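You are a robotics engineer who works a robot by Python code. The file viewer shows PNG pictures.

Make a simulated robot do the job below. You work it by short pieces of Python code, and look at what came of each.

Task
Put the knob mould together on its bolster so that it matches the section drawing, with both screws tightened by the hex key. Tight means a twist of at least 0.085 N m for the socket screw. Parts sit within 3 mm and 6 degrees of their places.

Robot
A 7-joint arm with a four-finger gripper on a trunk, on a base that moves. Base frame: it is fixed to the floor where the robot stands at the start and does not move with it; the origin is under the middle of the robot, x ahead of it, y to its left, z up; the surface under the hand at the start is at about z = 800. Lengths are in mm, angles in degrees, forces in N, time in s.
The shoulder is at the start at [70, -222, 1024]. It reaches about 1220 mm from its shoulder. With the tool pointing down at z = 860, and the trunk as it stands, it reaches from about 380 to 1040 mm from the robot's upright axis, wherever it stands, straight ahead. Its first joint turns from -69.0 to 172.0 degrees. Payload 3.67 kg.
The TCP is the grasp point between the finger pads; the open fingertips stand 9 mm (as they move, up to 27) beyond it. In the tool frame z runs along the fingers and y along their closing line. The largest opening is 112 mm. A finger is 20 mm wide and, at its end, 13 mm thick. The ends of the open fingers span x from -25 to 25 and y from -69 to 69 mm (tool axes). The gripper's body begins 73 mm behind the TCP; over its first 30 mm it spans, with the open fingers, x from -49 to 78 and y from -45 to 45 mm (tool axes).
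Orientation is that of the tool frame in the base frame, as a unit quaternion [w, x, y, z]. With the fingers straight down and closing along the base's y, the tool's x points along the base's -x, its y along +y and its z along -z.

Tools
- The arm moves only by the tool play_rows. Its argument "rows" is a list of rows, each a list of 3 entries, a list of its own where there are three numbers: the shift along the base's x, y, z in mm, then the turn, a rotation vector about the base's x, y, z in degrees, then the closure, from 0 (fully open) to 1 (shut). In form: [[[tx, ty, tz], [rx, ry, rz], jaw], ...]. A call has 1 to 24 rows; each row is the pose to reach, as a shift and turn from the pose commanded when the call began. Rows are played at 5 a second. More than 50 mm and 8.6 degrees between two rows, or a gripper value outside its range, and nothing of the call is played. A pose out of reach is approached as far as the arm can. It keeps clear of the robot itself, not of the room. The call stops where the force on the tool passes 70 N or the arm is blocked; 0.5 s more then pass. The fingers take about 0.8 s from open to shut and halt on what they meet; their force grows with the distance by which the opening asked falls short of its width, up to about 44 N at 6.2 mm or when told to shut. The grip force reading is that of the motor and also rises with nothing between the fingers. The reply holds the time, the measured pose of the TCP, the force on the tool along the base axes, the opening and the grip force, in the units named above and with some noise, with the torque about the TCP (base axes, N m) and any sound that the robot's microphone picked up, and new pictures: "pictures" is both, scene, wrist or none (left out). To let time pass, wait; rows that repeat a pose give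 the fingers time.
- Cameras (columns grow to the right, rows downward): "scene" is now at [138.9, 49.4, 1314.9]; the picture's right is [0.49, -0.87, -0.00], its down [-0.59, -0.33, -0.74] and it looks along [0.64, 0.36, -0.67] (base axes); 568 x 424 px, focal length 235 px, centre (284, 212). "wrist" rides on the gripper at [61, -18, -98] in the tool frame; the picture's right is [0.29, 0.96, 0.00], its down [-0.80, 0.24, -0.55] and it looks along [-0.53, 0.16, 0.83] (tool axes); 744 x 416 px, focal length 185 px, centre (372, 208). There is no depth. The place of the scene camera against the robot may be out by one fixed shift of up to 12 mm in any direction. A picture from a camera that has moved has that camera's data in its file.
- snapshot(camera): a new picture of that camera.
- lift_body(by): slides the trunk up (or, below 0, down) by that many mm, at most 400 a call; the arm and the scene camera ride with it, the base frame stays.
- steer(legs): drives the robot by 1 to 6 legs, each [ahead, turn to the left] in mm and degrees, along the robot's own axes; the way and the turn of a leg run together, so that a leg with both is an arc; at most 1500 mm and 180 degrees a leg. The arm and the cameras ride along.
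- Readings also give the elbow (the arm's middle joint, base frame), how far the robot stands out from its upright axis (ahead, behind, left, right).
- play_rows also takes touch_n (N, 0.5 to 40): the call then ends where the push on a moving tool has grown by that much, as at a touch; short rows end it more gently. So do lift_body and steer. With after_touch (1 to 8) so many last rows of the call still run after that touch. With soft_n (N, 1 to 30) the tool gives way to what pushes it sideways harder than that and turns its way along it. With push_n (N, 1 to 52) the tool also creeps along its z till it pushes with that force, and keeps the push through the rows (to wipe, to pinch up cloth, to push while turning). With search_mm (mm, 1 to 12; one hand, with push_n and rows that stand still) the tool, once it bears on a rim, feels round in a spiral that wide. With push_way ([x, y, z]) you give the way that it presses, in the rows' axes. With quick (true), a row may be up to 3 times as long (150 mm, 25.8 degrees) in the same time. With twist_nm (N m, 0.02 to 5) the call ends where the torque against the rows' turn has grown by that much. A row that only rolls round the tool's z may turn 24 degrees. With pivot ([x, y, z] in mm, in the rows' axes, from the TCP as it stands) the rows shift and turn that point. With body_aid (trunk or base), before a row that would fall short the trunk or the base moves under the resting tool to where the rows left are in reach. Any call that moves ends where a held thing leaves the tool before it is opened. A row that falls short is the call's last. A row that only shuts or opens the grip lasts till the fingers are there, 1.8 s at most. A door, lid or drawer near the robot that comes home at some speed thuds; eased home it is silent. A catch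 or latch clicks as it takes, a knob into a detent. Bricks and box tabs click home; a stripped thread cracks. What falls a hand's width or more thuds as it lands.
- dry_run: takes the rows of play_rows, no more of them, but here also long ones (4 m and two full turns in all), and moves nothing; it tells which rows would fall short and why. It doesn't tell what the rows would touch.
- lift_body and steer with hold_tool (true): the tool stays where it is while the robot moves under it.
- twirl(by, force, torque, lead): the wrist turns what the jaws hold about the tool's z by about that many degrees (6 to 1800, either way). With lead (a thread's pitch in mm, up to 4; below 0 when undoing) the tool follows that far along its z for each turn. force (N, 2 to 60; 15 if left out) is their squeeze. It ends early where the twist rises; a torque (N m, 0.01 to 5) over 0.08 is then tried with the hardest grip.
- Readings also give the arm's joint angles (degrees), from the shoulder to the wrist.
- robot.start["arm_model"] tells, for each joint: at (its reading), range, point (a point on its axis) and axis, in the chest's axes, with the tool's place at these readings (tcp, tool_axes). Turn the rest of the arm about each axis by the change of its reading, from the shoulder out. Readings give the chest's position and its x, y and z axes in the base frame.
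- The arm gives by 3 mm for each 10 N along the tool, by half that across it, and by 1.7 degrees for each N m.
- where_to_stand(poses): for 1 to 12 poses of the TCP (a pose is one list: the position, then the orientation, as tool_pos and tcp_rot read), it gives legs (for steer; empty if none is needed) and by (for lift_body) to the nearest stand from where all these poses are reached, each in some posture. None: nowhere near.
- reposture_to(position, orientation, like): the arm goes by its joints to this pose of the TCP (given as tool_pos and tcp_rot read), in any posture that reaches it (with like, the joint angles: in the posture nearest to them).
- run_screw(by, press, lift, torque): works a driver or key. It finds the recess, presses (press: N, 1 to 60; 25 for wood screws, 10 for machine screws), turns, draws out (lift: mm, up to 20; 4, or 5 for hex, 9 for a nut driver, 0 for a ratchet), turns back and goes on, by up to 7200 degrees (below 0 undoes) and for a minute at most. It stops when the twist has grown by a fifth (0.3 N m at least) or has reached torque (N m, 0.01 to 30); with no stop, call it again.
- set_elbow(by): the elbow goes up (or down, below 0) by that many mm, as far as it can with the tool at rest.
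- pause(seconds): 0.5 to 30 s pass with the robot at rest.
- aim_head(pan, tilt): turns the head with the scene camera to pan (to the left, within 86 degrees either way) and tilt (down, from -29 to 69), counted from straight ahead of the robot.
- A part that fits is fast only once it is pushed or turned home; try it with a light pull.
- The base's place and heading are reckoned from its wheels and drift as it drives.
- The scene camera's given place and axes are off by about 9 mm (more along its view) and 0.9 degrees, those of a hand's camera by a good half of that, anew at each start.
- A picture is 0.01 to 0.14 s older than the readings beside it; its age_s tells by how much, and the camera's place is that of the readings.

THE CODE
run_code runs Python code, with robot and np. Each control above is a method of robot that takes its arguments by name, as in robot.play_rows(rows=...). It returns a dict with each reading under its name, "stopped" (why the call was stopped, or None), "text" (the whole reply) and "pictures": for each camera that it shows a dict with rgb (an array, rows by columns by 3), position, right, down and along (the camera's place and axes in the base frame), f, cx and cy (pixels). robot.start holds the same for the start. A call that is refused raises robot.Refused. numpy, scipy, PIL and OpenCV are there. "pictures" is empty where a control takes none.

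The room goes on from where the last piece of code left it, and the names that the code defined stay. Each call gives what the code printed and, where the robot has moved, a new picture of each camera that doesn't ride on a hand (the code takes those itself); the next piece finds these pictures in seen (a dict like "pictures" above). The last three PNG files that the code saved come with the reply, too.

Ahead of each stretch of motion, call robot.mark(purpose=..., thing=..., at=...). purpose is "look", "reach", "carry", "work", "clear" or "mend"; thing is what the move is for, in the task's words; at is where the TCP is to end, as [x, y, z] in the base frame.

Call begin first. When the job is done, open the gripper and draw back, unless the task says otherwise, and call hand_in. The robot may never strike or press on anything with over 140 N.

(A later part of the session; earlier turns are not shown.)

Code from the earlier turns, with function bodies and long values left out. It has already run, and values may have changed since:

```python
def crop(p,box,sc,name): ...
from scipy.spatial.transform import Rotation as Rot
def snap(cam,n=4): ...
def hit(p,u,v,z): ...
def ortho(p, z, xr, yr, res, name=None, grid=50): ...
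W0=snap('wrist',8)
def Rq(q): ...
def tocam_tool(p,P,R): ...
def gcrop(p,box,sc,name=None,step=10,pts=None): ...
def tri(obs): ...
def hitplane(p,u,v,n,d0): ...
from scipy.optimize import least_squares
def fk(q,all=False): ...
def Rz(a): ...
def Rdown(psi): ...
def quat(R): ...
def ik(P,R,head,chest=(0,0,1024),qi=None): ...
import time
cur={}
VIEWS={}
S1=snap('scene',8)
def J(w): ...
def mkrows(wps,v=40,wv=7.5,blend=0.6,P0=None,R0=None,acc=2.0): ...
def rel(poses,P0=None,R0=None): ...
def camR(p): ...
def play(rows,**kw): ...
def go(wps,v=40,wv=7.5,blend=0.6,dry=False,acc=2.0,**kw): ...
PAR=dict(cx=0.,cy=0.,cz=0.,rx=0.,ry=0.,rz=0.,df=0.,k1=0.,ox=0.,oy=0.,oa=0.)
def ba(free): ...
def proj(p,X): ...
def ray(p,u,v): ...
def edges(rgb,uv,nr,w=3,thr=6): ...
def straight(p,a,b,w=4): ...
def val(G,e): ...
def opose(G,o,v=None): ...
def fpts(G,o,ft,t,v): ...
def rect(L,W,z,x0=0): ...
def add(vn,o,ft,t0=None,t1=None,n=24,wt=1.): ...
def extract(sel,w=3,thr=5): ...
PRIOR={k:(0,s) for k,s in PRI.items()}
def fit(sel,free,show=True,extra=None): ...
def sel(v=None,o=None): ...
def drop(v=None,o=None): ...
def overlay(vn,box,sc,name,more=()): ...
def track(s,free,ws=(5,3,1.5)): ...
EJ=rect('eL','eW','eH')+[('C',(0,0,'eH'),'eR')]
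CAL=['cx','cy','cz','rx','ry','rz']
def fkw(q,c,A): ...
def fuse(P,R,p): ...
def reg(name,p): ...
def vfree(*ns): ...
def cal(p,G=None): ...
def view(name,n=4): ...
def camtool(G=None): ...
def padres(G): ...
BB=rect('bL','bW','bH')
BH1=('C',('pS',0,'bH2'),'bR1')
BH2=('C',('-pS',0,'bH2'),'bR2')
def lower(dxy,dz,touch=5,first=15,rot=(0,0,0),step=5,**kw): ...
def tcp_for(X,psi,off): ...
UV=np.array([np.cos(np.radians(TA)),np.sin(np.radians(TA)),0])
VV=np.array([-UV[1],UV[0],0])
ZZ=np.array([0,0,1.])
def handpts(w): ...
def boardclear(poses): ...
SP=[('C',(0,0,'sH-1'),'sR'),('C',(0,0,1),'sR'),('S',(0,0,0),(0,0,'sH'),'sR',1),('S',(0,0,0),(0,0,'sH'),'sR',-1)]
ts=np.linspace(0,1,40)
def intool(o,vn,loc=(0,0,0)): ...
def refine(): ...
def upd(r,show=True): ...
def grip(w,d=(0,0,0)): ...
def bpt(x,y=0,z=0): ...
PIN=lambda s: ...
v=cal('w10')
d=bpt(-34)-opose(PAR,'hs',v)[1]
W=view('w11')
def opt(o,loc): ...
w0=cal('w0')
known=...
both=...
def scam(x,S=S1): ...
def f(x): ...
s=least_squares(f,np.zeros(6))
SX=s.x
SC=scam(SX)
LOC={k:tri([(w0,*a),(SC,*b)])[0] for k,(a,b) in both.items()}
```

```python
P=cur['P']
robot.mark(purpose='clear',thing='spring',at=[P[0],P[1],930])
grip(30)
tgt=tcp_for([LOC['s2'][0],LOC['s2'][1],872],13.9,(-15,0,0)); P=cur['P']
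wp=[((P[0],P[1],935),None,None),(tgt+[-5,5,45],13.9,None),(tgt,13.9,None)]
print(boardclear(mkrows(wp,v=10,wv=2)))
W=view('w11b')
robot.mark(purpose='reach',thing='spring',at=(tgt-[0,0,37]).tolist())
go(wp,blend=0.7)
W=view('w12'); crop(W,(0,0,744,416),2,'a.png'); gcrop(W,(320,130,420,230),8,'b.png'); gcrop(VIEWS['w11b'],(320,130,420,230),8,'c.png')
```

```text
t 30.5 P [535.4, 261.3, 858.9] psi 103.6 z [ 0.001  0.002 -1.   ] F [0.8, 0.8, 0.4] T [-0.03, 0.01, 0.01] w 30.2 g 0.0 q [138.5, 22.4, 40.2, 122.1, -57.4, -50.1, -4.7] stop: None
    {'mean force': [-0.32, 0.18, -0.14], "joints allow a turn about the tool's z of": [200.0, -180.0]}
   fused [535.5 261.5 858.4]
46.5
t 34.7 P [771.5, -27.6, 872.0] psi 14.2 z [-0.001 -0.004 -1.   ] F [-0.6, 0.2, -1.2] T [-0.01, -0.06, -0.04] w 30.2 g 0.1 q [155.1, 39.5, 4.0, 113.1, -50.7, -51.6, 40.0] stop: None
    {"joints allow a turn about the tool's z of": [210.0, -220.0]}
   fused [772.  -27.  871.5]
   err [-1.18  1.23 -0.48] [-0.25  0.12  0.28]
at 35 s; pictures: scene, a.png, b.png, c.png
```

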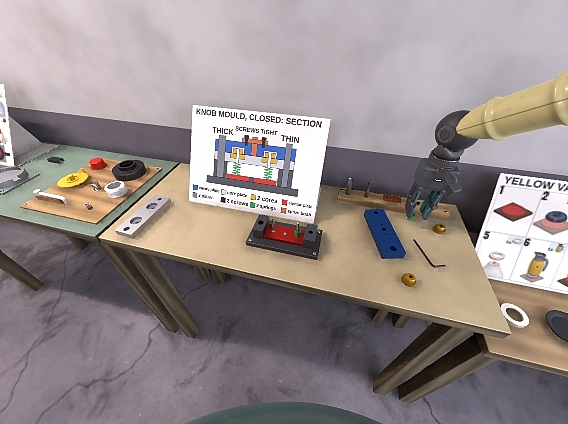

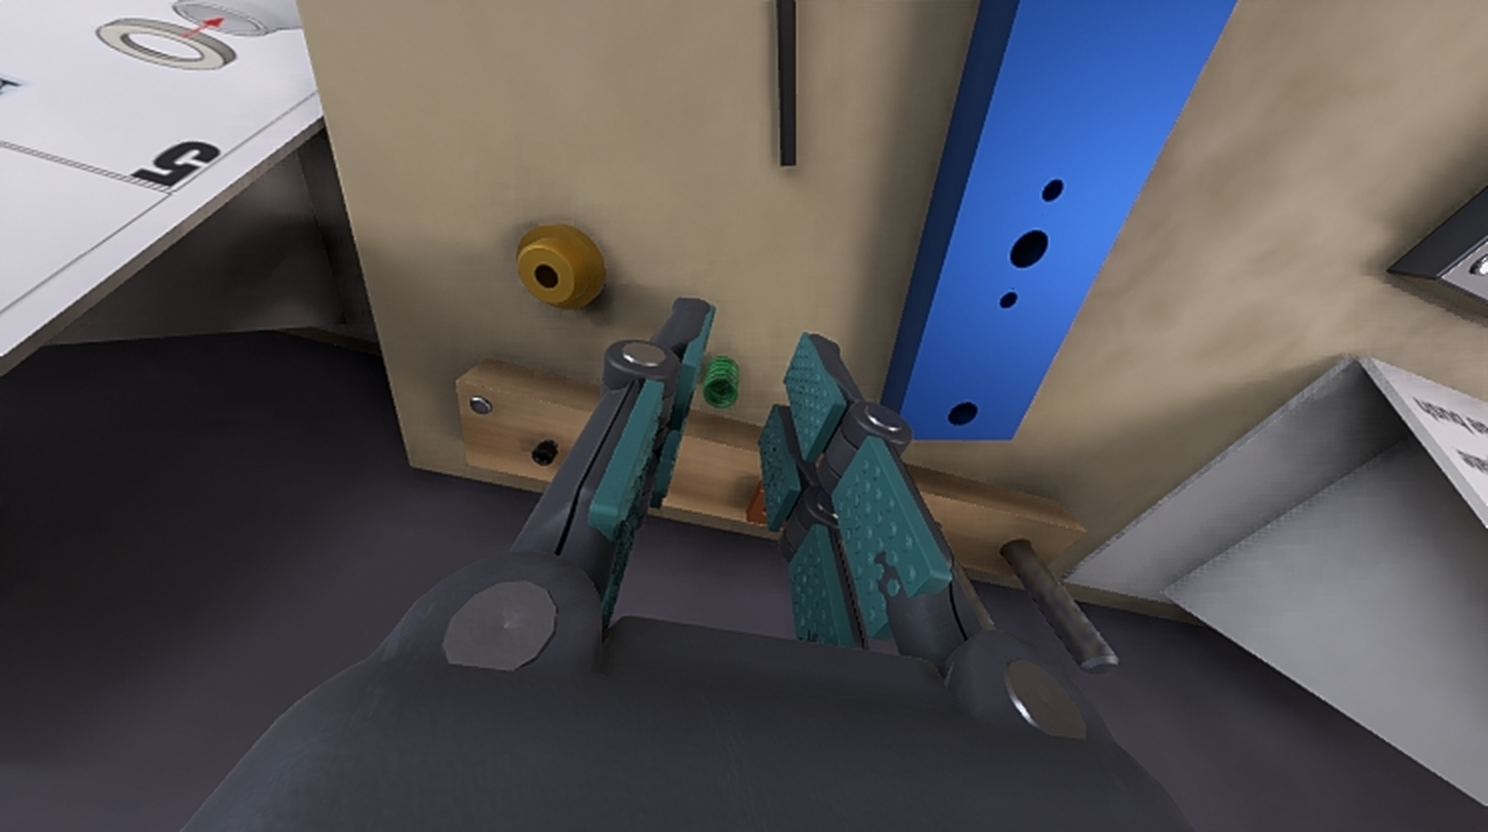

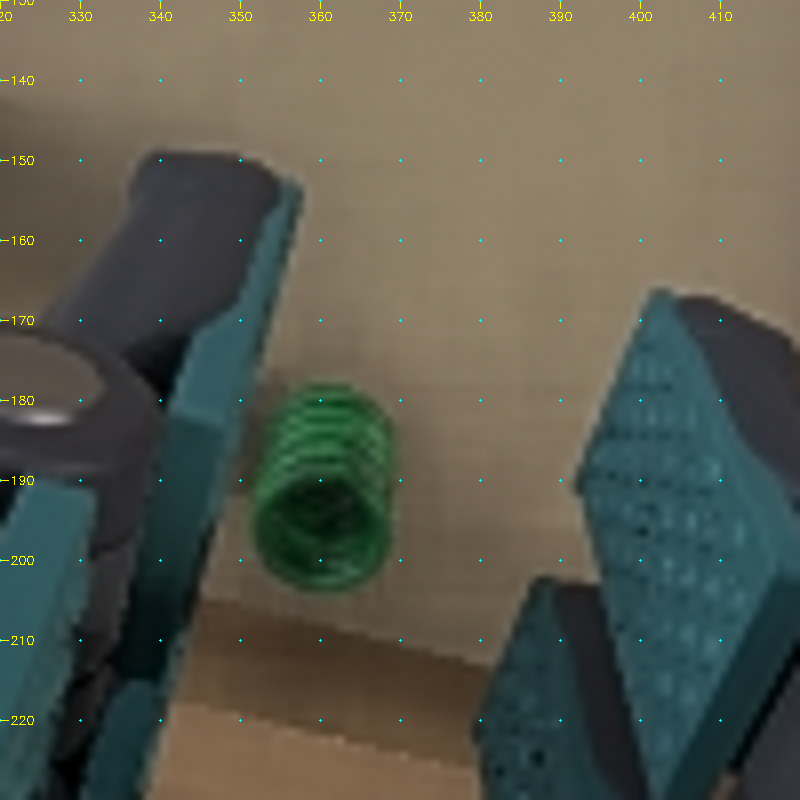

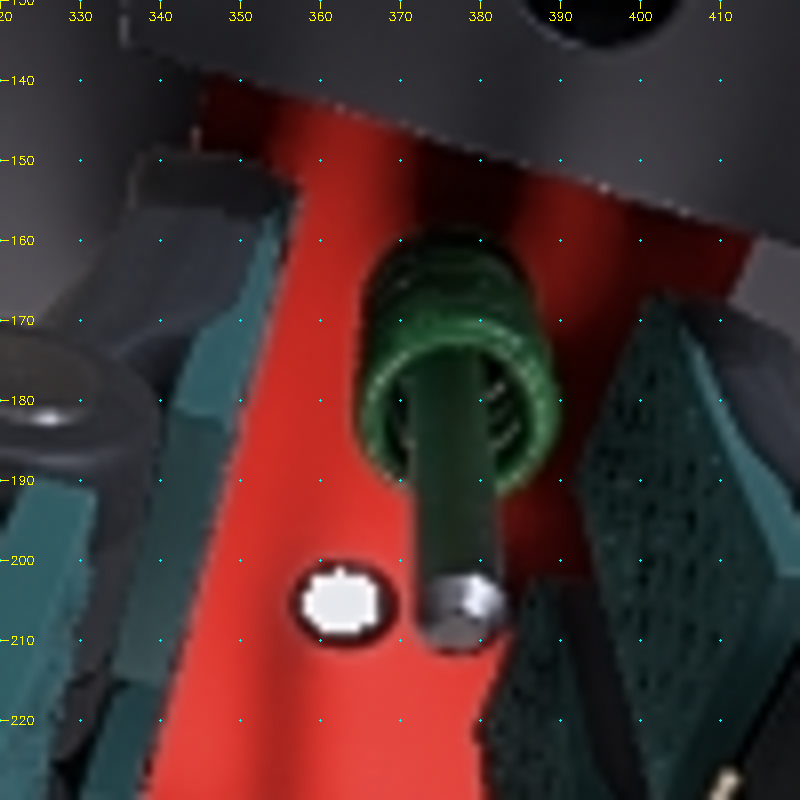

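```python
v=cal('w12'); c=hit(v,360.2,196,822.5); PAR.update(s2_x=c[0],s2_y=c[1],s2_z=0,s2_a=14)
add('w12','s2',SP[0],-.2,.3); add('w12','s2',SP[1],.3,.8); track(sel('w12','s2'),['s2_x','s2_y'],(3,2))
print(intool('s2','w12'),'rack front',hit(v,360,208,799.5)@UV,hit(v,360,222,824.5)@UV,opt('s2',(0,0,0))@UV)
tgt=tcp_for([PAR['s2_x'],PAR['s2_y'],835],14,(-15,0,0))
robot.mark(purpose='reach',thing='spring',at=tgt.tolist())
go([(tgt+[0,0,22],14,None),(tgt,14,None)],v=20)
W=view('w13'); add('w13','s2',SP[0],-.15,.3); add('w13','s2',SP[1],.3,.7); track(sel('w13','s2'),vfree('w13'),(3,2)); print(intool('s2','w13'))
overlay('w13',(310,160,420,270),7,'a.png')
e=intool('s2','w13')
if abs(e[1])<2 and abs(e[0]+15)<3:
    grip(12); W=view('w14'); gcrop(W,(310,160,420,270),7,'b.png')
```

```text
s2_x=791.91(0.13) s2_y=-25.02(0.14) | mad 0.17
[-20.05  -2.73  71.95] rack front 789.7795221197985 789.1833912477474 762.8628561613372
t 36.6 P [776.1, -30.3, 836.8] psi 13.9 z [-0.004  0.003 -1.   ] F [0.2, -0.5, 0.8] T [-0.01, -0.02, -0.01] w 30.2 g 0.1 q [152.0, 39.4, 3.1, 113.0, -51.8, -47.9, 40.3] stop: None
    {"joints allow a turn about the tool's z of": [220.0, -220.0]}
   fused [776.  -30.3 836.6]
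   err [-1.39 -1.63  1.63] [ 0.19  0.26 -0.11]
vw13_x=0.58(0.28) vw13_y=0.28(0.20) vw13_z=0.40(0.42) vw13_a=0.00(0.08) vw13_b=-0.01(0.08) vw13_c=0.00(0.08) | mad 0.15
[-16.24   0.98  37.45]
t 38.1 P [777.0, -30.2, 837.3] psi 13.9 z [-0.007  0.005 -1.   ] F [0.4, 0.2, -0.4] T [-0.01, -0.01, 0.0] w 16.9 g 25.3 q [151.9, 39.5, 3.2, 112.9, -51.7, -48.0, 40.2] stop: None
    {'mean force': [-0.17, -0.12, -0.05], "joints allow a turn about the tool's z of": [220.0, -220.0]}
   fused [777.3 -30.1 836.8]
at 38 s; pictures: scene, a.png, b.png
```

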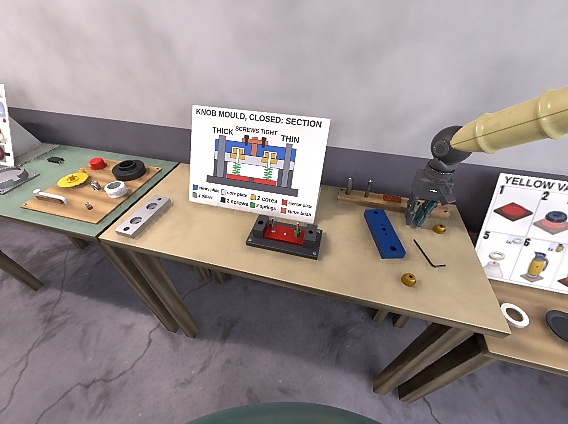

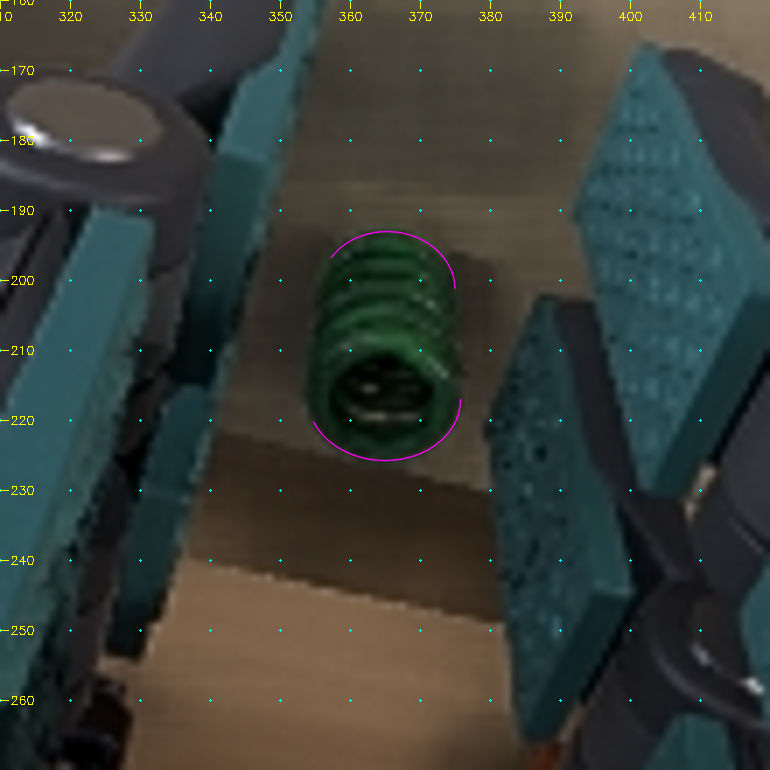

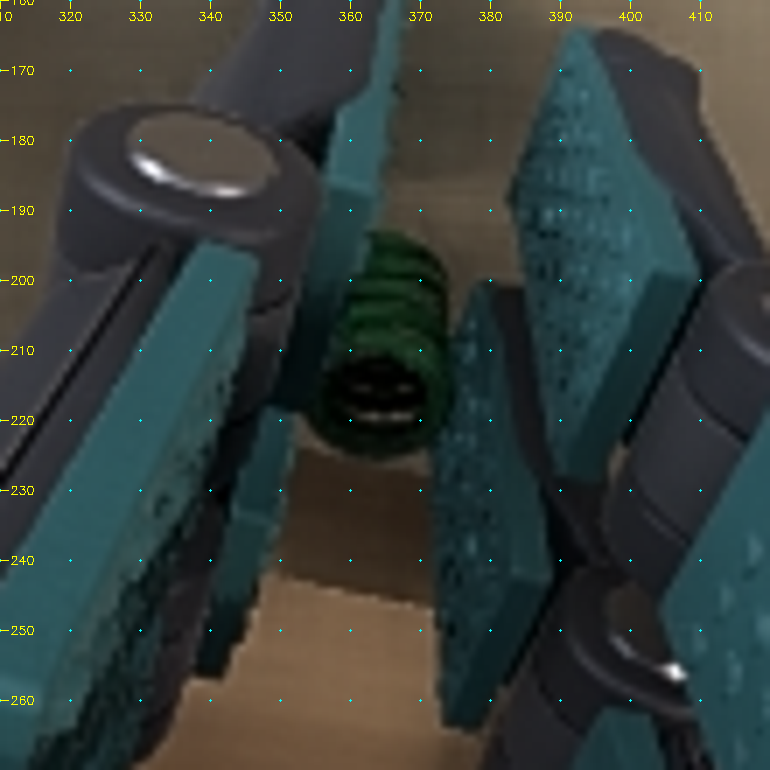

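```python
PAR.update(ht_x=15.3,ht_y=0,ht_z=-37.6,ht_a=0)
add('w14','ht',SP[0],-.1,.2); add('w14','ht',SP[1],.33,.55); track(sel('w14','ht'),['ht_x','ht_y'],(3,1.5))
P=cur['P']; tgt=tcp_for(bpt(34,0,91),103.9,(-PAR['ht_x'],0,37.6)); print(tgt)
wp=[(P+[0,0,50],None,None),(P+[-60,60,110],40,None),(tgt+[0,0,35],103.9,None),(tgt,103.9,None)]
print(boardclear(mkrows(wp,v=10,wv=2)))
robot.mark(purpose='carry',thing='spring',at=(tgt-[0,0,66]).tolist())
go(wp,blend=0.6)
W=view('w15')
add('w15','b',BH2); add('w15','b',BB[1],.3,.9); add('w15','b',BB[2],.03,.5); add('w15','b',BB[0],.62,.9)
track(sel('w15','b'),vfree('w15'),(3,1.5))
add('w15','ht',SP[0],-.1,.2); add('w15','ht',SP[1],.33,.55); track(sel('w15','ht'),['ht_x','ht_y'],(2,1.5))
v=cal('w15'); d=bpt(34)-opose(PAR,'ht',v)[1]; print(d)
overlay('w15',(300,30,460,260),5,'b.png',[fpts(PAR,'e2',f,ts,v) for f in EJ+PIN(1)+PIN(-1)])
```

```text
ht_x=16.49(0.10) ht_y=0.40(0.14) | mad 0.13
[526.08800498 297.90829993 928.1216455 ]
55.0
t 42.0 P [527.2, 298.7, 927.8] psi 103.8 z [ 0.007  0.005 -1.   ] F [0.3, -0.6, 0.4] T [-0.01, -0.03, 0.01] w 16.9 g 25.2 q [141.0, 21.2, 45.6, 117.4, -50.8, -56.8, -7.2] stop: None
    {"joints allow a turn about the tool's z of": [190.0, -180.0]}
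   fused [527.3 298.7 928.4]
   err [1.26 0.81 0.31] [ 0.24 -0.32 -0.07]
vw15_x=-1.16(0.18) vw15_y=0.34(0.18) vw15_z=-0.40(0.29) vw15_a=-0.02(0.07) vw15_b=0.07(0.07) vw15_c=-0.01(0.07) | mad 0.09
ht_x=16.19(0.11) ht_y=0.17(0.20) | mad 0.15
[ -0.19071502  -0.96178586 -90.94597319]
at 42 s; pictures: scene, b.png
```

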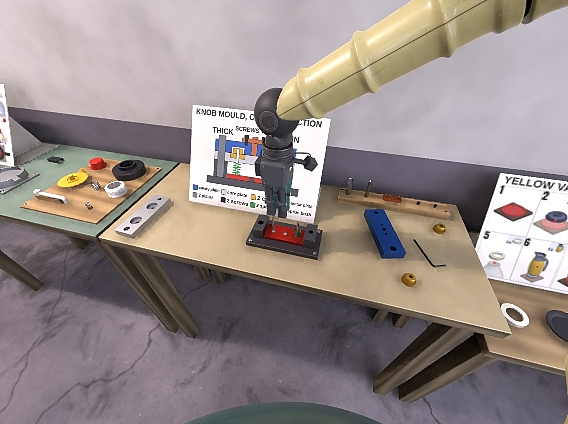

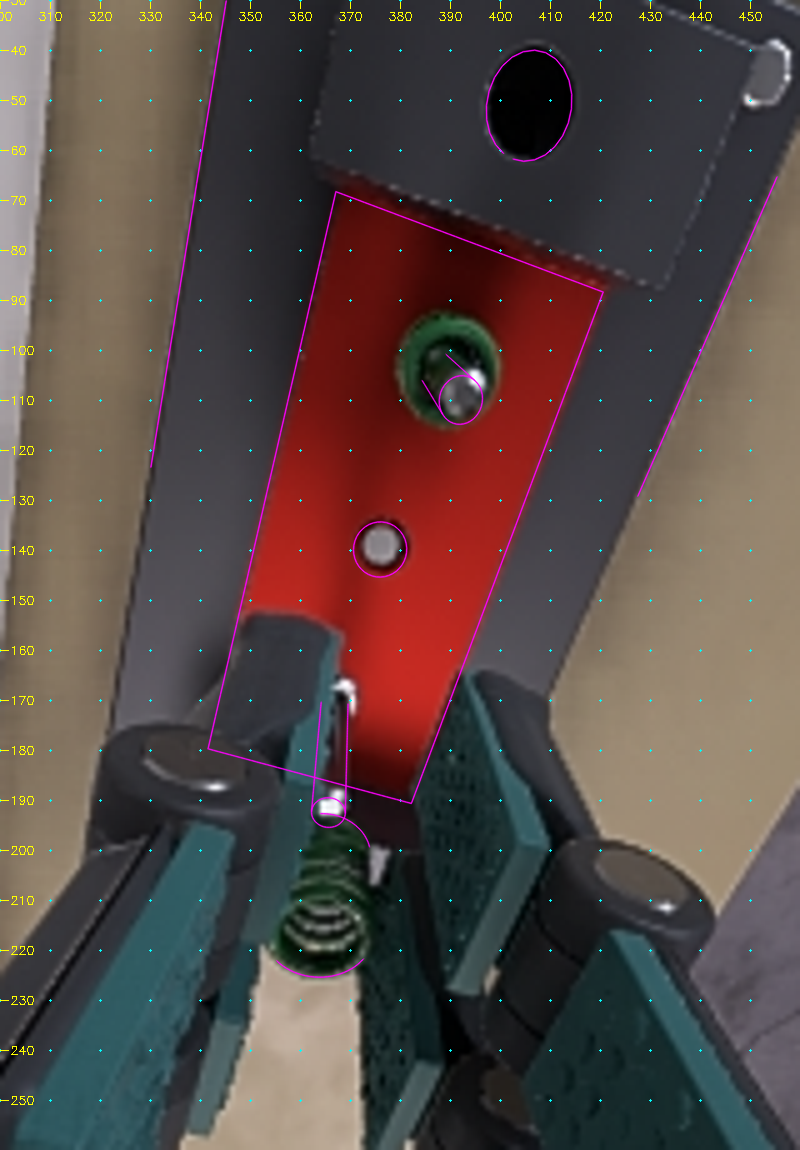

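```python
r=lower((-0.3,-0.7),-66,4,first=8)
W=view('w16'); gcrop(W,(300,130,460,290),6,'a.png')
```

```text
t 45.5 P [525.0, 299.0, 864.6] psi 103.8 z [ 0.004  0.005 -1.   ] F [0.3, 0.2, 0.5] T [-0.02, 0.01, -0.04] w 16.9 g 25.6 q [137.8, 18.3, 41.9, 118.9, -54.5, -50.0, -4.7] stop: stopped in row 14: the force on the tool changed by as much as was asked; the commanded pose now lies on the row's line, as far along as the tool got
    {"joints allow a turn about the tool's z of": [180.0, -180.0]}
   fused [525.3 299.7 864.9]
at 45 s; pictures: scene, a.png
```

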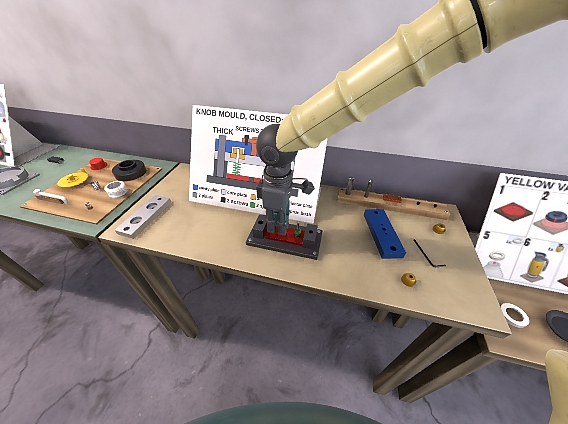

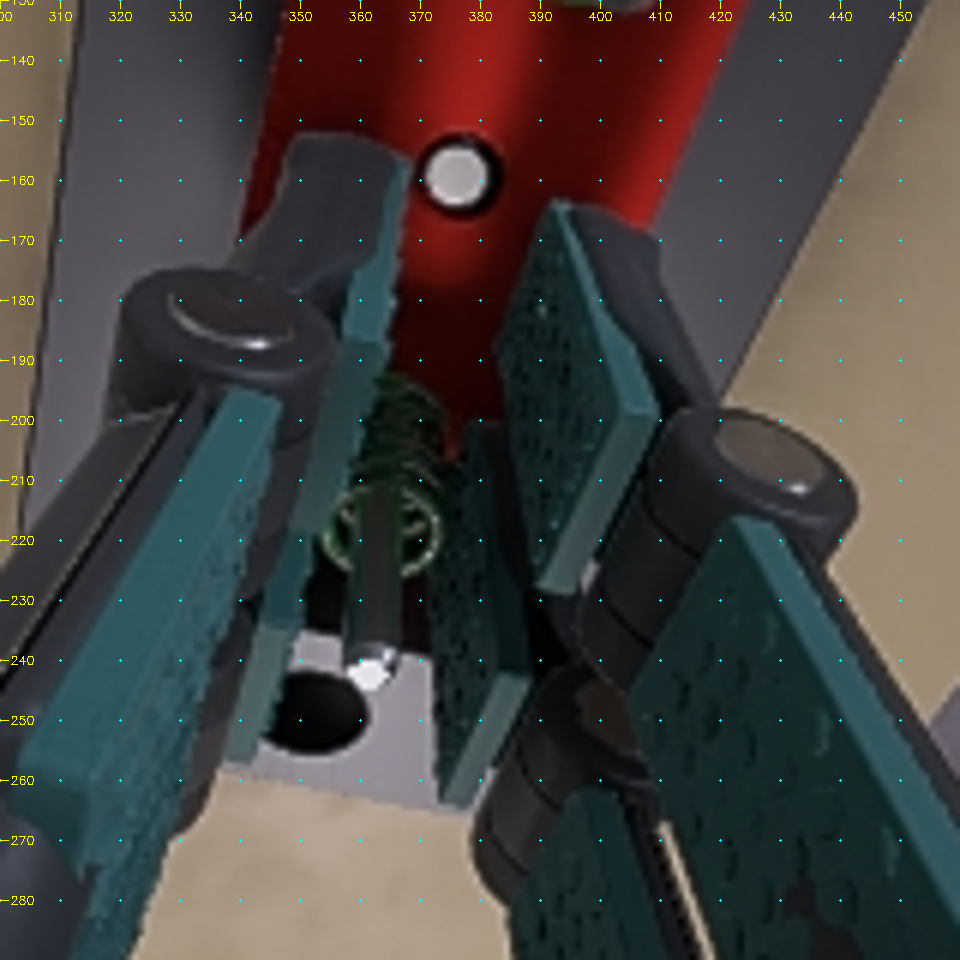

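```python
v=cal('w12'); X,e=tri([(w0,365.6,189.8),(v,550,331),(SC,351.2,178.7)]); X2,e2=tri([(w0,366.3,174.3),(v,508,273.5),(SC,348.3,193.3)]); print(X,e,X2,e2)
P=cur['P']; robot.mark(purpose='clear',thing='spring',at=[P[0],P[1],935])
grip(31); W=view('w17')
tgt=tcp_for([X[0],X[1],926],103.9,(15,0,0)); P=cur['P']
wp=[((P[0],P[1],940),None,None),(640*UV-10*VV+955*ZZ,103.9,None),(tgt+[0,0,30],103.9,None),(tgt,103.9,None)]
print(boardclear(mkrows(wp,v=10,wv=2)))
robot.mark(purpose='reach',thing='thick pillar',at=(tgt-[0,0,35]).tolist())
go(wp,blend=0.7)
W=view('w18'); crop(W,(0,0,744,416),2,'a.png'); gcrop(W,(320,50,450,210),6,'b.png'); gcrop(VIEWS['w17'],(320,170,420,270),8,'c.png')
```

```text
[792.49744916 181.15132438 884.24019658] [array([0.2, 0.5]), array([ 0.1, -3. ]), array([ 0.3, -0.5])] [792.27933934 179.88739442 823.42623227] [array([-0.4,  0.8]), array([ 0.9, -0.8]), array([-0.1,  0.1])]
t 46.4 P [525.7, 299.1, 864.1] psi 103.8 z [ 0.004  0.005 -1.   ] F [1.1, 0.0, -0.6] T [-0.03, 0.0, 0.01] w 30.7 g 0.1 q [137.8, 18.3, 42.0, 118.9, -54.5, -50.0, -4.7] stop: None
    {'mean force': [0.16, -0.12, 0.04], "joints allow a turn about the tool's z of": [180.0, -180.0]}
   fused [524.8 299.1 863.7]
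27.4
t 49.7 P [788.0, 194.9, 925.3] psi 103.8 z [-0.005 -0.003 -1.   ] F [0.4, 1.0, 0.4] T [-0.01, -0.01, 0.0] w 30.7 g 0.0 q [135.6, 34.6, 36.4, 97.5, -53.7, -66.8, -34.7] stop: None
    {"joints allow a turn about the tool's z of": [260.0, -140.0]}
   fused [788.3 194.7 925.5]
   err [-0.61 -1.   -0.49] [-0.15  0.28 -0.17]
at 50 s; pictures: scene, a.png, b.png, c.png
```

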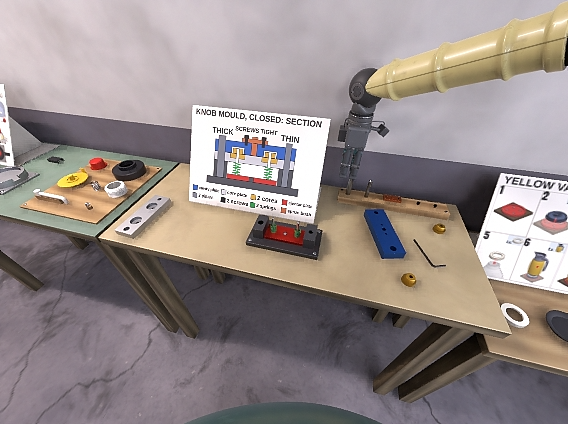

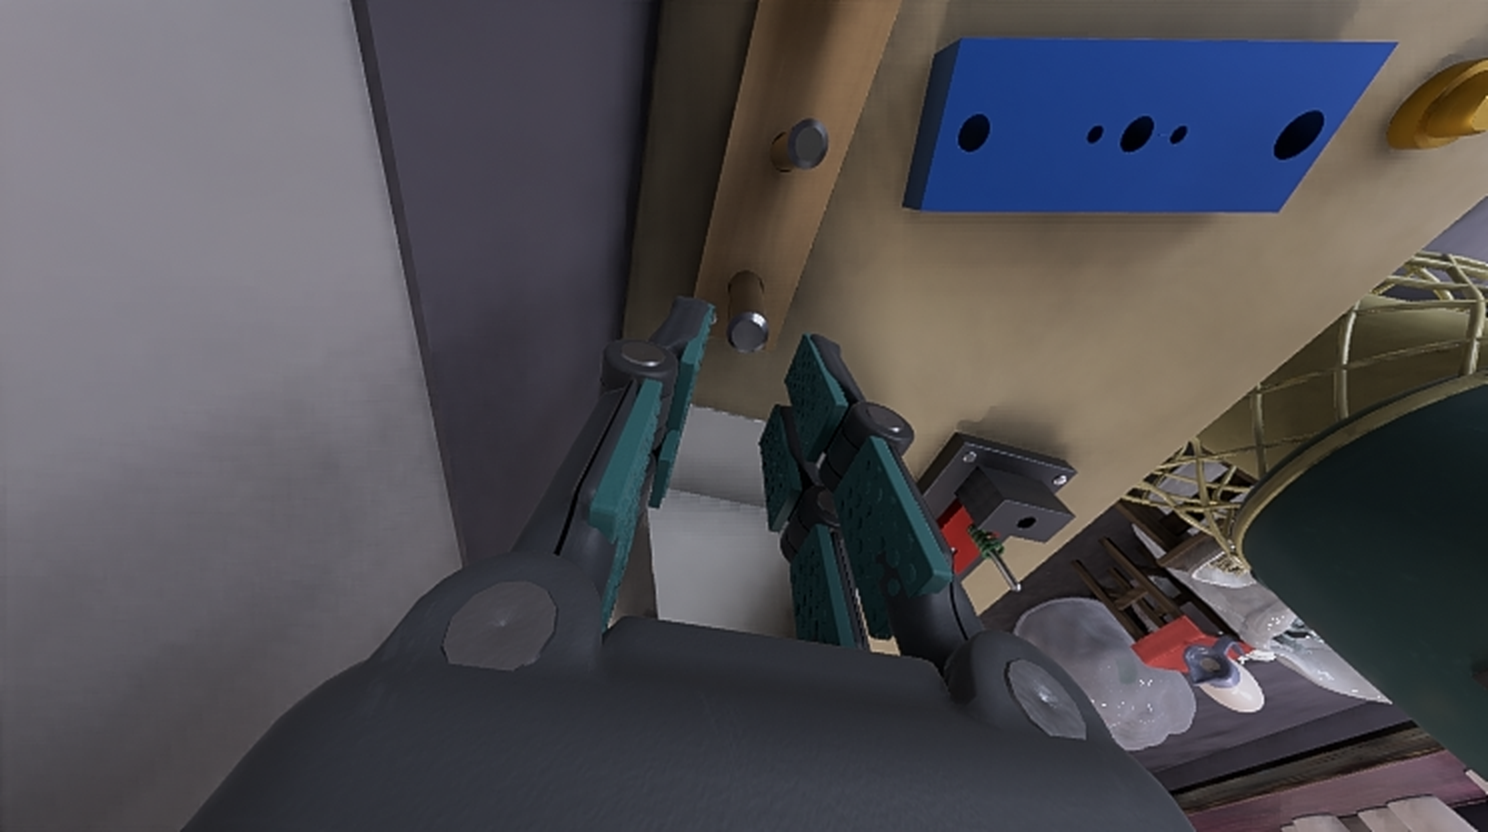

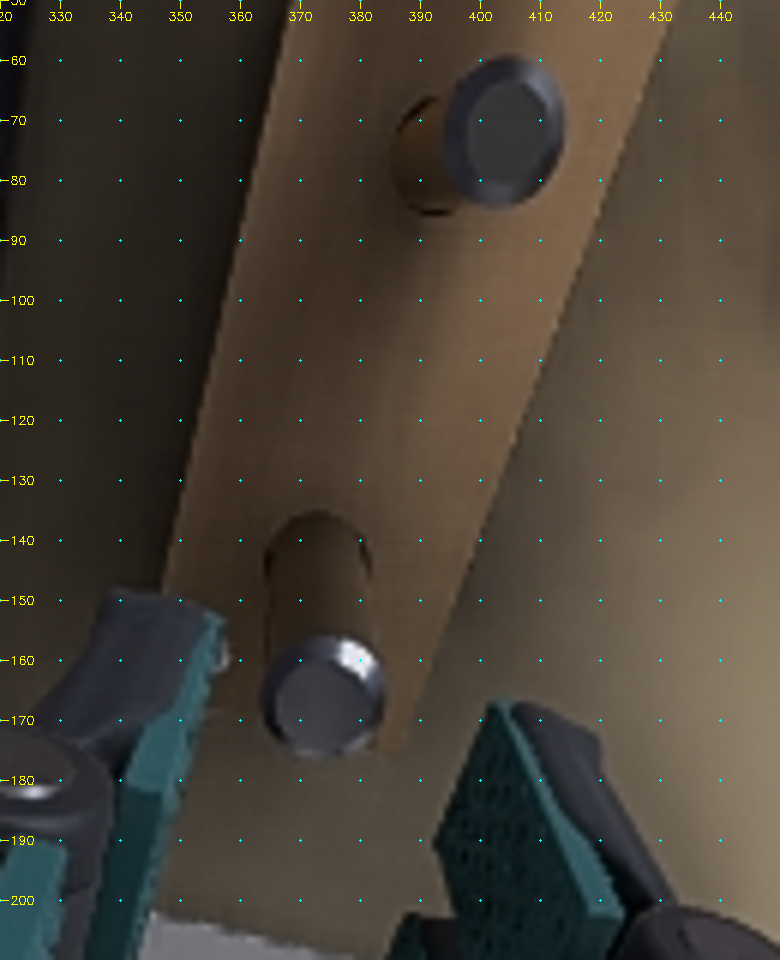

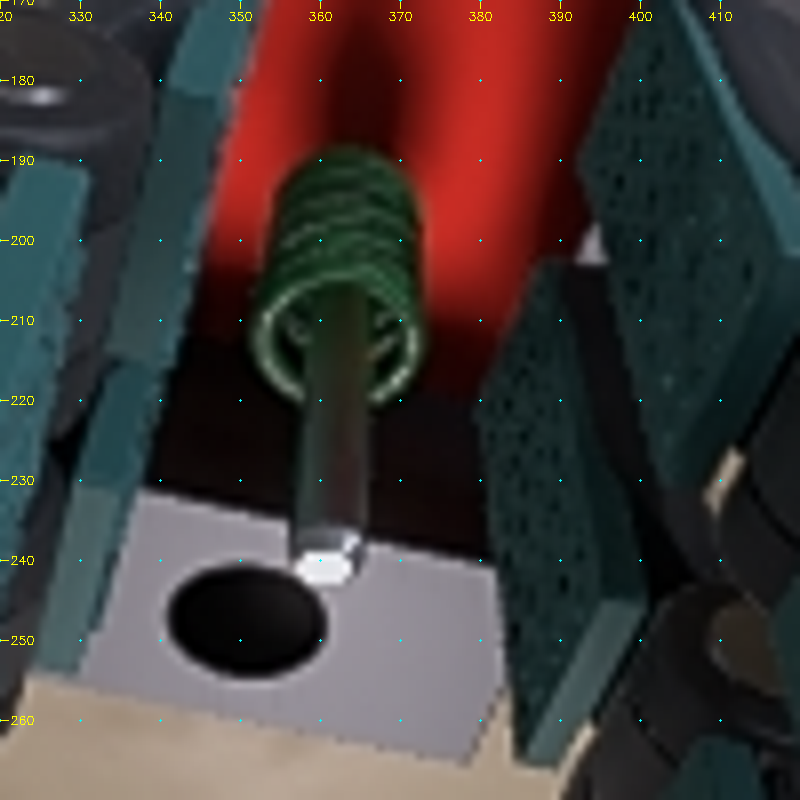

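```python
_ec={}
def val(G,e):
    if not isinstance(e,str): return e
    if e in G: return G[e]
    if e not in _ec: _ec[e]=compile(e,'e','eval')
    return eval(_ec[e],{},G)
class Rec(dict):
    def __getitem__(s,k): s.used.add(k); return dict.__getitem__(s,k)
def fit(sel,free,show=True,extra=None):
    sel=[o for o in sel if len(o['t'])]; G=dict(PAR); x0=np.array([PAR[k] for k in free],float); x=x0.copy()
    mu=np.array([PRIOR[k][0] if k in PRIOR else PAR[k] for k in free]); sg=np.array([PRIOR[k][1] if k in PRIOR else 30 for k in free])
    def res(G,idx):
        cs={}; out=[]
        for i in idx:
            if i==len(sel): out.append(extra(G)); continue
            o=sel[i]
            if o['v'] not in cs: cs[o['v']]=cal(o['v'],G)
            c=cs[o['v']]; out.append(((proj(c,fpts(G,o['o'],o['ft'],o['t'],c))-o['E'])*o['n']).sum(1))
        return out
    N=len(sel)+(1 if extra else 0); dep={k:[] for k in free}
    for i in range(N):
        g=Rec(G); g.used=set(); res(g,[i])
        for k in g.used:
            if k in dep: dep[k].append(i)
    for sc in (2,1,.5,.3,.3):
        rs=res(G,range(N)); off=np.cumsum([0]+[len(r) for r in rs]); Jm=np.zeros((off[-1],len(free)))
        for j,k in enumerate(free):
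            G[k]+=1e-3
            for i,r in zip(dep[k],res(G,dep[k])): Jm[off[i]:off[i+1],j]=(r-rs[i])/1e-3
            G[k]-=1e-3
        r0=np.concatenate(rs); wt=np.ones(len(r0)); rob=np.zeros(len(r0))
        for i,o in enumerate(sel): wt[off[i]:off[i+1]]=(o['wt']/.5)**2; rob[off[i]:off[i+1]]=1
        dx=np.zeros(len(x))
        for _ in range(8):
            w=wt/(1+rob*((r0+Jm@dx)/sc)**2); H=Jm.T@(Jm*w[:,None])+np.diag(sg**-2.); dx=-np.linalg.solve(H,Jm.T@(w*r0)+(x-mu)/sg**2)
        x=x+dx; G.update(zip(free,map(float,x)))
    sd=np.sqrt(np.diag(np.linalg.inv(H))); rs=res(G,range(len(sel))); PAR.update(G)
    for o,r in zip(sel,rs): o['res']=r
    if show: print(' '.join(f'{k}={PAR[k]:.2f}({e:.2f})' for k,e in zip(free,sd) if not(k[0]=='v' and k[-1] in 'abc')),'| mad %.2f'%np.median(abs(np.concatenate(rs))))
c=LOC['cavmid']; d=LOC['cavthick']-LOC['cavthin']
PAR.update(cv_x=c[0],cv_y=c[1],cv_z=0,cv_a=np.degrees(np.arctan2(d[1],d[0])),cvH=24,cvR1=8.5,cvR2=6.5,cvR0=6.3,scS=18,cvRs=3)
CV=rect('pL','pW','cvH')+[('C',('pS',0,'cvH'),'cvR1'),('C',('-pS',0,'cvH'),'cvR2'),('C',(0,0,'cvH'),'cvR0'),('C',('scS',0,'cvH'),'cvRs'),('C',('-scS',0,'cvH'),'cvRs')]
for i in range(9): add('w18','cv',CV[i])
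for i in (0,1,4,5,6,7,8): add('w0','cv',CV[i])
for i in (0,1,2,5,6,7,8): add('w12','cv',CV[i])
track(sel(o='cv'),['cv_x','cv_y','cv_a','cvH']+vfree('w18','w12'),(4,3,2))
add('w17','b',BH1); add('w17','b',BH2); add('w18','b',BH2); track(sel('w17'),vfree('w17'),(3,2))
GV=['w1','w2','w3','w5','w6','w7','w10','w12','w15','w17','w18']
GF=CAL+['ox','oy','oa','tz','ej_x','ej_y','ej_a','eL','eW','eR','cp_x','cp_y','cp_a','pL','pW','cpH','pS','cpR1','cpR2','cpRk','pinS','te_x','te_a','pd1','pd2','pdz','pdy','pdz2','b_x','b_y','b_a','bL','bW','bH','bH2','bR1','bR2','he_x','he_y','he_z','he_a','he_p','he_q','cv_x','cv_y','cv_a','cvH','cvR1','cvR2','cvR0','scS','cvRs']
GO=['ej','cp','te','b','he','cv']
def gfit():
    s=sel(GV+['w0'],GO)
    for w in (2,1.5): extract(s,w); fit(s,GF+vfree(*GV),extra=padres,show=w==1.5)
t0=time.time(); gfit(); print(time.time()-t0)
```

```text
cv_x=680.60(0.10) cv_y=41.08(0.14) cv_a=-149.77(0.07) cvH=22.82(0.35) vw18_x=0.36(0.22) vw18_y=-0.15(0.22) vw18_z=-0.65(0.42) vw12_x=-2.31(0.17) vw12_y=-0.34(0.23) vw12_z=-0.49(0.38) | mad 0.22
vw17_x=-0.74(0.09) vw17_y=0.41(0.09) vw17_z=0.65(0.14) | mad 0.22
cx=1.57(0.28) cy=0.04(0.16) cz=2.41(1.10) rx=0.04(0.05) ry=0.34(0.05) rz=0.15(0.05) ox=-0.53(0.45) oy=1.86(0.64) oa=0.24(0.05) tz=799.70(1.17) ej_x=499.49(0.27) ej_y=483.82(0.37) ej_a=99.27(0.10) eL=108.13(0.26) eW=49.79(0.14) eR=5.50(0.05) cp_x=402.59(0.43) cp_y=702.34(0.55) cp_a=190.88(0.10) pL=170.30(0.22) pW=58.16(0.10) cpH=18.84(0.51) pS=70.08(0.08) cpR1=8.13(0.08) cpR2=5.91(0.09) cpRk=16.12(0.08) pinS=33.97(0.11) te_x=392.36(0.38) te_a=103.92(0.06) pd1=24.79(0.23) pd2=5.35(0.24) pdz=7.91(0.98) pdy=56.47(0.23) pdz2=-37.51(1.07) b_x=530.99(0.24) b_y=280.28(0.31) b_a=103.94(0.06) bL=197.50(0.25) bW=98.51(0.19) bH=16.62(0.34) bH2=50.10(0.37) bR1=8.19(0.07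) bR2=6.23(0.03) he_x=0.11(0.34) he_y=0.07(0.13) he_z=-26.51(1.15) he_a=0.04(0.08) he_p=-0.06(0.31) he_q=0.12(0.19) cv_x=681.82(0.35) cv_y=40.88(0.36) cv_a=-149.64(0.07) cvH=24.10(0.49) cvR1=8.28(0.07) cvR2=6.24(0.06) cvR0=6.09(0.05) scS=18.03(0.06) cvRs=2.95(0.04) vw1_x=0.16(0.40) vw1_y=0.60(0.39) vw1_z=-0.66(0.34) vw2_x=0.30(0.26) vw2_y=-0.54(0.27) vw2_z=-0.01(0.27) vw3_x=0.75(0.26) vw3_y=-0.78(0.29) vw3_z=-0.09(0.33) vw5_x=0.13(0.24) vw5_y=-0.27(0.24) vw5_z=-0.19(0.30) vw6_x=0.05(0.23) vw6_y=0.70(0.23) vw6_z=0.36(0.26) vw7_x=-0.32(0.40) vw7_y=0.08(0.43) vw7_z=-0.44(0.40) vw10_x=0.37(0.26) vw10_y=-0.70(0.26) vw10_z=-0.54(0.35) vw12_x=-1.02(0.45) vw12_y=0.54(0.41) vw12_z=-0.37(0.36) vw15_x=-0.75(0.26) vw15_y=0.20(0.26) vw15_z=-0.40(0.36) vw17_x=-0.26(0.22) vw17_y=0.22(0.22) vw17_z=0.52(0.29) vw18_x=0.61(0.35) vw18_y=-0.13(0.33) vw18_z=-0.65(0.34) | mad 0.11
2.434659481048584
at 50 s; pictures: none, as the robot has not moved
```

```python
PRIOR.update(pL=(170,.1),pW=(58,.1),pS=(70,.03),pinS=(34,.03),scS=(18,.03),bH=(16,.3),bH2=(50,.2),cvH=(24,.2),cpH=(18,.2)); gfit()
v=cal('w18'); a=hit(v,373.7,166,882); b=hit(v,404,72,882)
PAR.update(p1_x=a[0],p1_y=a[1],p1_z=82,p1_a=103.9,p2_x=b[0],p2_y=b[1],p2_z=82,p2_a=103.9,p1R=8,p2R=6,p1_p=0,p1_q=0,p2_p=0,p2_q=0)
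PT=lambda R:('C',(0,0,0),R)
add('w18','p1',PT('p1R')); add('w18','p2',PT('p2R'))
add('w18','p1',('C',(0,0,-57),'p1R+.3'),.3,.75); add('w18','p2',('C',(0,0,-57),'p2R+.3'),.55,.95)
track(sel('w18',['p1','p2']),['p1_x','p1_y','p1_z','p2_x','p2_y','p2_z','p1_p','p1_q','p2_p','p2_q'],(3,1.5))
overlay('w18',(320,50,450,210),6,'b.png')
tgt=tcp_for([PAR['p1_x'],PAR['p1_y'],886],103.9,(15,0,0))
robot.mark(purpose='reach',thing='thick pillar',at=tgt.tolist())
go([(tgt+[0,0,25],103.9,None),(tgt,103.9,None)],v=20)
W=view('w19'); add('w19','p1',PT('p1R')); add('w19','p2',PT('p2R'))
for i in range(9): add('w19','cv',CV[i])
track(sel('w19','cv'),vfree('w19'),(4,2))
track(sel(o=['p1','p2']),['p1_x','p1_y','p1_z','p2_x','p2_y','p2_z','p1_p','p1_q','p2_p','p2_q','p1R','p2R'],(4,2,1.5)); print(intool('p1','w19'))
overlay('w19',(320,40,450,210),6,'a.png')
```

```text
cx=1.53(0.28) cy=0.09(0.15) cz=2.38(1.10) rx=0.07(0.05) ry=0.33(0.04) rz=0.15(0.05) ox=-0.46(0.44) oy=1.97(0.63) oa=0.24(0.05) tz=800.16(1.12) ej_x=499.62(0.26) ej_y=483.49(0.32) ej_a=99.26(0.10) eL=107.86(0.19) eW=49.66(0.11) eR=5.48(0.05) cp_x=402.72(0.40) cp_y=702.04(0.44) cp_a=190.89(0.09) pL=170.04(0.08) pW=58.05(0.06) cpH=18.11(0.18) pS=70.00(0.03) cpR1=8.11(0.08) cpR2=5.90(0.09) cpRk=16.10(0.08) pinS=34.00(0.03) te_x=392.76(0.32) te_a=103.92(0.06) pd1=24.78(0.23) pd2=5.35(0.24) pdz=7.91(0.98) pdy=56.47(0.23) pdz2=-37.51(1.07) b_x=531.03(0.23) b_y=280.26(0.30) b_a=103.95(0.06) bL=197.43(0.18) bW=98.51(0.17) bH=16.20(0.19) bH2=49.92(0.16) bR1=8.17(0.07) bR2=6.23(0.03) he_x=-0.07(0.33) he_y=0.04(0.13) he_z=-26.23(1.14) he_a=0.04(0.08) he_p=-0.06(0.31) he_q=0.14(0.19) cv_x=681.77(0.34) cv_y=41.01(0.35) cv_a=-149.65(0.07) cvH=23.99(0.17) cvR1=8.27(0.07) cvR2=6.23(0.06) cvR0=6.09(0.05) scS=18.00(0.03) cvRs=2.95(0.04) vw1_x=0.28(0.39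) vw1_y=0.45(0.37) vw1_z=-0.93(0.31) vw2_x=0.32(0.25) vw2_y=-0.57(0.24) vw2_z=-0.12(0.25) vw3_x=0.82(0.25) vw3_y=-0.91(0.27) vw3_z=0.05(0.30) vw5_x=0.14(0.24) vw5_y=-0.22(0.23) vw5_z=-0.17(0.30) vw6_x=0.08(0.23) vw6_y=0.73(0.21) vw6_z=0.37(0.24) vw7_x=-0.34(0.40) vw7_y=-0.10(0.37) vw7_z=-0.82(0.33) vw10_x=0.38(0.26) vw10_y=-0.64(0.25) vw10_z=-0.51(0.35) vw12_x=-1.08(0.45) vw12_y=0.79(0.36) vw12_z=-0.21(0.29) vw15_x=-0.74(0.26) vw15_y=0.25(0.25) vw15_z=-0.40(0.36) vw17_x=-0.23(0.22) vw17_y=0.26(0.22) vw17_z=0.67(0.25) vw18_x=0.39(0.32) vw18_y=-0.12(0.33) vw18_z=-0.61(0.32) | mad 0.11
p1_x=791.15(0.45) p1_y=182.89(0.58) p1_z=78.07(2.01) p2_x=807.21(0.16) p2_y=122.78(0.17) p2_z=86.56(1.28) p1_p=-2.50(0.33) p1_q=-1.49(0.32) p2_p=0.31(0.19) p2_q=-0.97(0.18) | mad 0.16
t 50.8 P [790.1, 197.5, 886.6] psi 104.2 z [ 0.001  0.002 -1.   ] F [-0.2, 0.3, -0.8] T [-0.04, 0.01, 0.04] w 30.7 g 0.1 q [133.1, 34.3, 35.7, 98.4, -55.9, -63.3, -33.8] stop: None
    {"joints allow a turn about the tool's z of": [270.0, -140.0]}
   fused [790.7 198.1 887.1]
   err [3.13 0.61 1.11] [ 0.19 -0.11  0.32]
vw19_x=-1.09(0.16) vw19_y=-0.32(0.14) vw19_z=-0.76(0.31) | mad 0.09
p1_x=792.24(0.42) p1_y=181.70(0.60) p1_z=83.66(1.50) p2_x=807.42(0.15) p2_y=122.90(0.18) p2_z=87.94(1.01) p1_p=-2.23(0.28) p1_q=-1.01(0.26) p2_p=0.30(0.18) p2_q=-0.87(0.14) p1R=8.04(0.15) p2R=5.94(0.07) | mad 0.15
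[16.21  1.39  2.46]
at 51 s; pictures: scene, b.png, a.png
```

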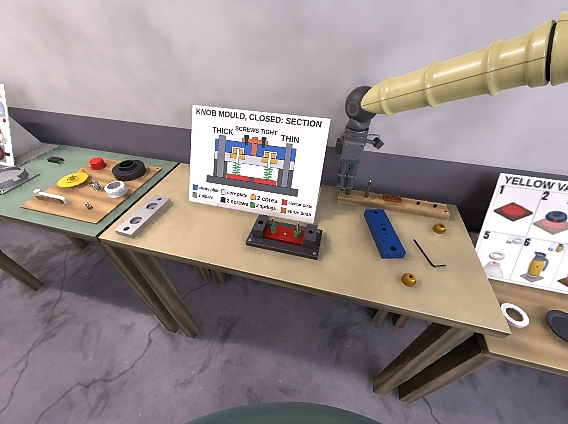

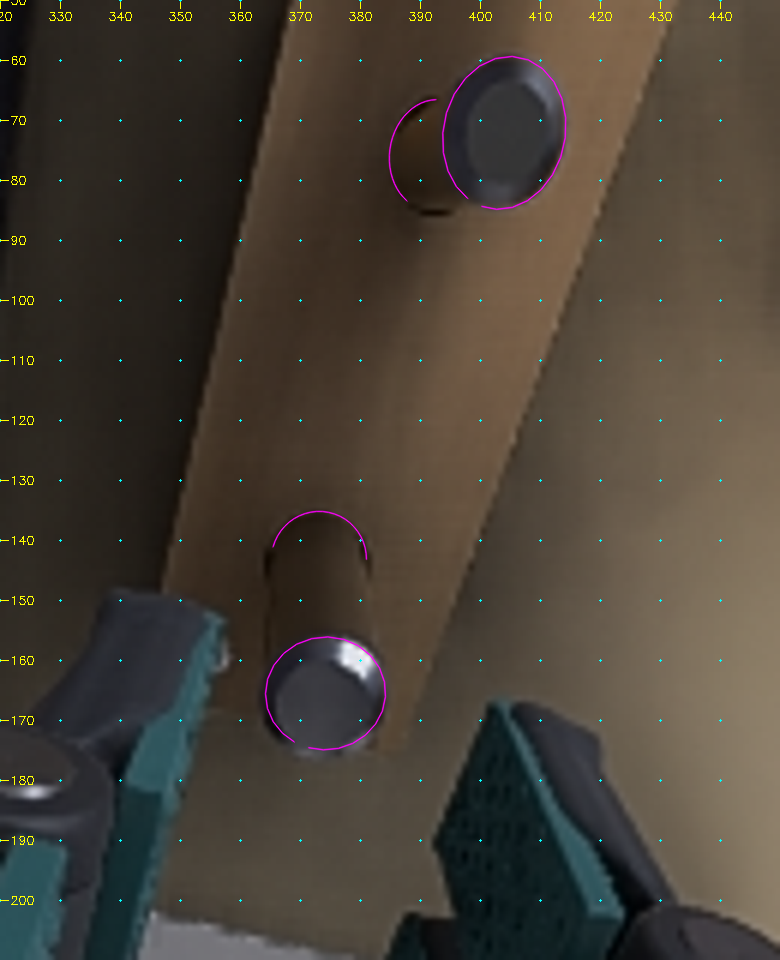

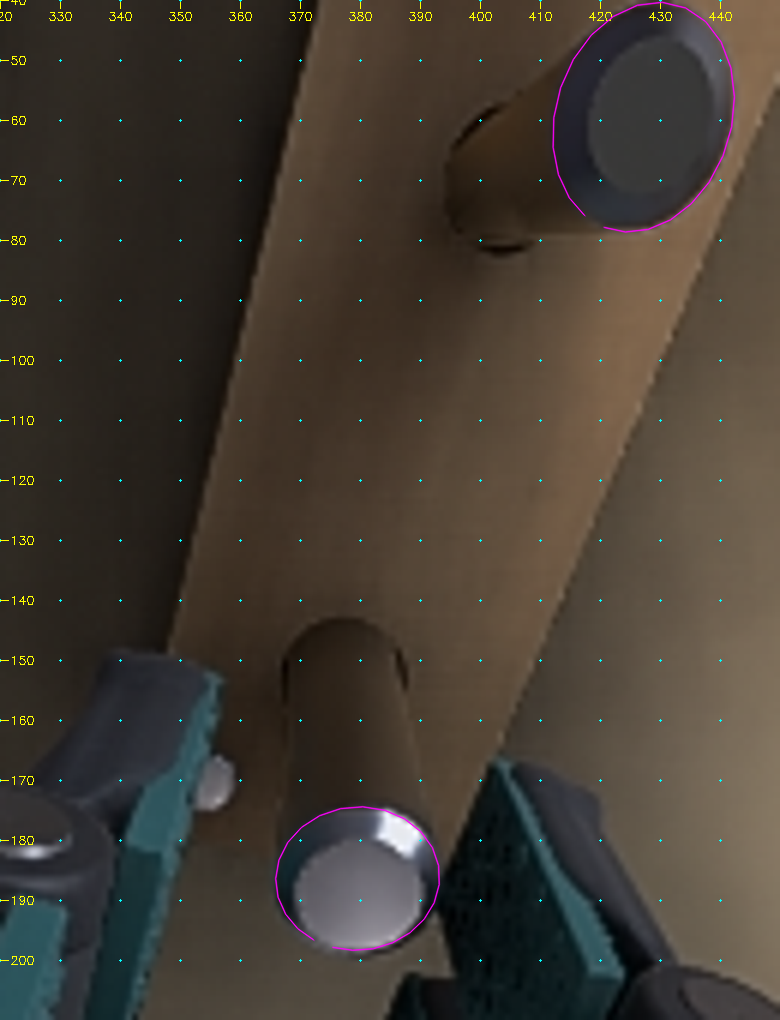

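```python
drop(o=['p1','p2']); PAR.update(chf=2.,chr=2.,rkd=63.); a=hit(cal('w19'),379.4,186.7,888); PAR.update(p1_x=a[0],p1_y=a[1],p1_z=88,p1_p=0,p1_q=0)
PF=lambda R:('C',(0,0,'chf'),R+'-chr')
for vn in ('w18','w19'):
    add(vn,'p1',PT('p1R'),.25,.8); add(vn,'p2',PT('p2R')); add(vn,'p1',PF('p1R')); add(vn,'p2',PF('p2R'))
    add(vn,'p1',('C',(0,0,'-rkd'),'p1R+.3'),.3,.75); add(vn,'p2',('C',(0,0,'-rkd'),'p2R+.3'),.55,.95)
track(sel(o=['p1','p2']),['p1_x','p1_y','p1_z','p2_x','p2_y','p2_z','p1_p','p1_q','p2_p','p2_q','chf','chr'],(2,1.5)); e=intool('p1','w19'); print(e,intool('p1','w19',(0,0,-84)))
d=cur['R']@np.array([0,e[1],0])
grip(8,d*0.8)
W=view('w20'); PAR.update(hp_x=-e[0],hp_y=0,hp_z=-e[2],hp_a=0,hp_p=0,hp_q=0)
add('w20','hp',PT('p1R'),.25,.8); add('w20','hp',PF('p1R')); add('w20','hp',('C',(0,0,'-rkd'),'p1R+.3'),.3,.7)
track(sel('w20','hp'),['hp_x','hp_y','hp_p','hp_q'],(2,1.5))
overlay('w20',(320,100,450,210),8,'a.png')
```

```text
p1_x=792.61(0.15) p1_y=181.11(0.20) p1_z=85.92(0.63) p2_x=807.45(0.07) p2_y=122.91(0.08) p2_z=87.91(0.44) p1_p=-0.71(0.14) p1_q=-0.33(0.14) p2_p=0.02(0.11) p2_q=-0.59(0.09) chf=2.19(0.20) chr=2.01(0.03) | mad 0.14
[16.87  1.17  0.21] [18.32  1.28 84.19]
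t 51.3 P [786.8, 197.9, 888.3] psi 104.2 z [ 0.001  0.002 -1.   ] F [0.5, -0.5, -0.7] T [0.04, 0.02, 0.0] w 15.9 g 32.6 q [133.2, 34.3, 35.7, 98.6, -55.8, -63.3, -33.7] stop: None
    {"joints allow a turn about the tool's z of": [270.0, -140.0]}
   fused [788.1 197.7 887.8]
hp_x=-17.59(0.07) hp_y=-0.16(0.08) hp_p=0.41(0.18) hp_q=1.18(0.13) | mad 0.14
at 51 s; pictures: scene, a.png
```

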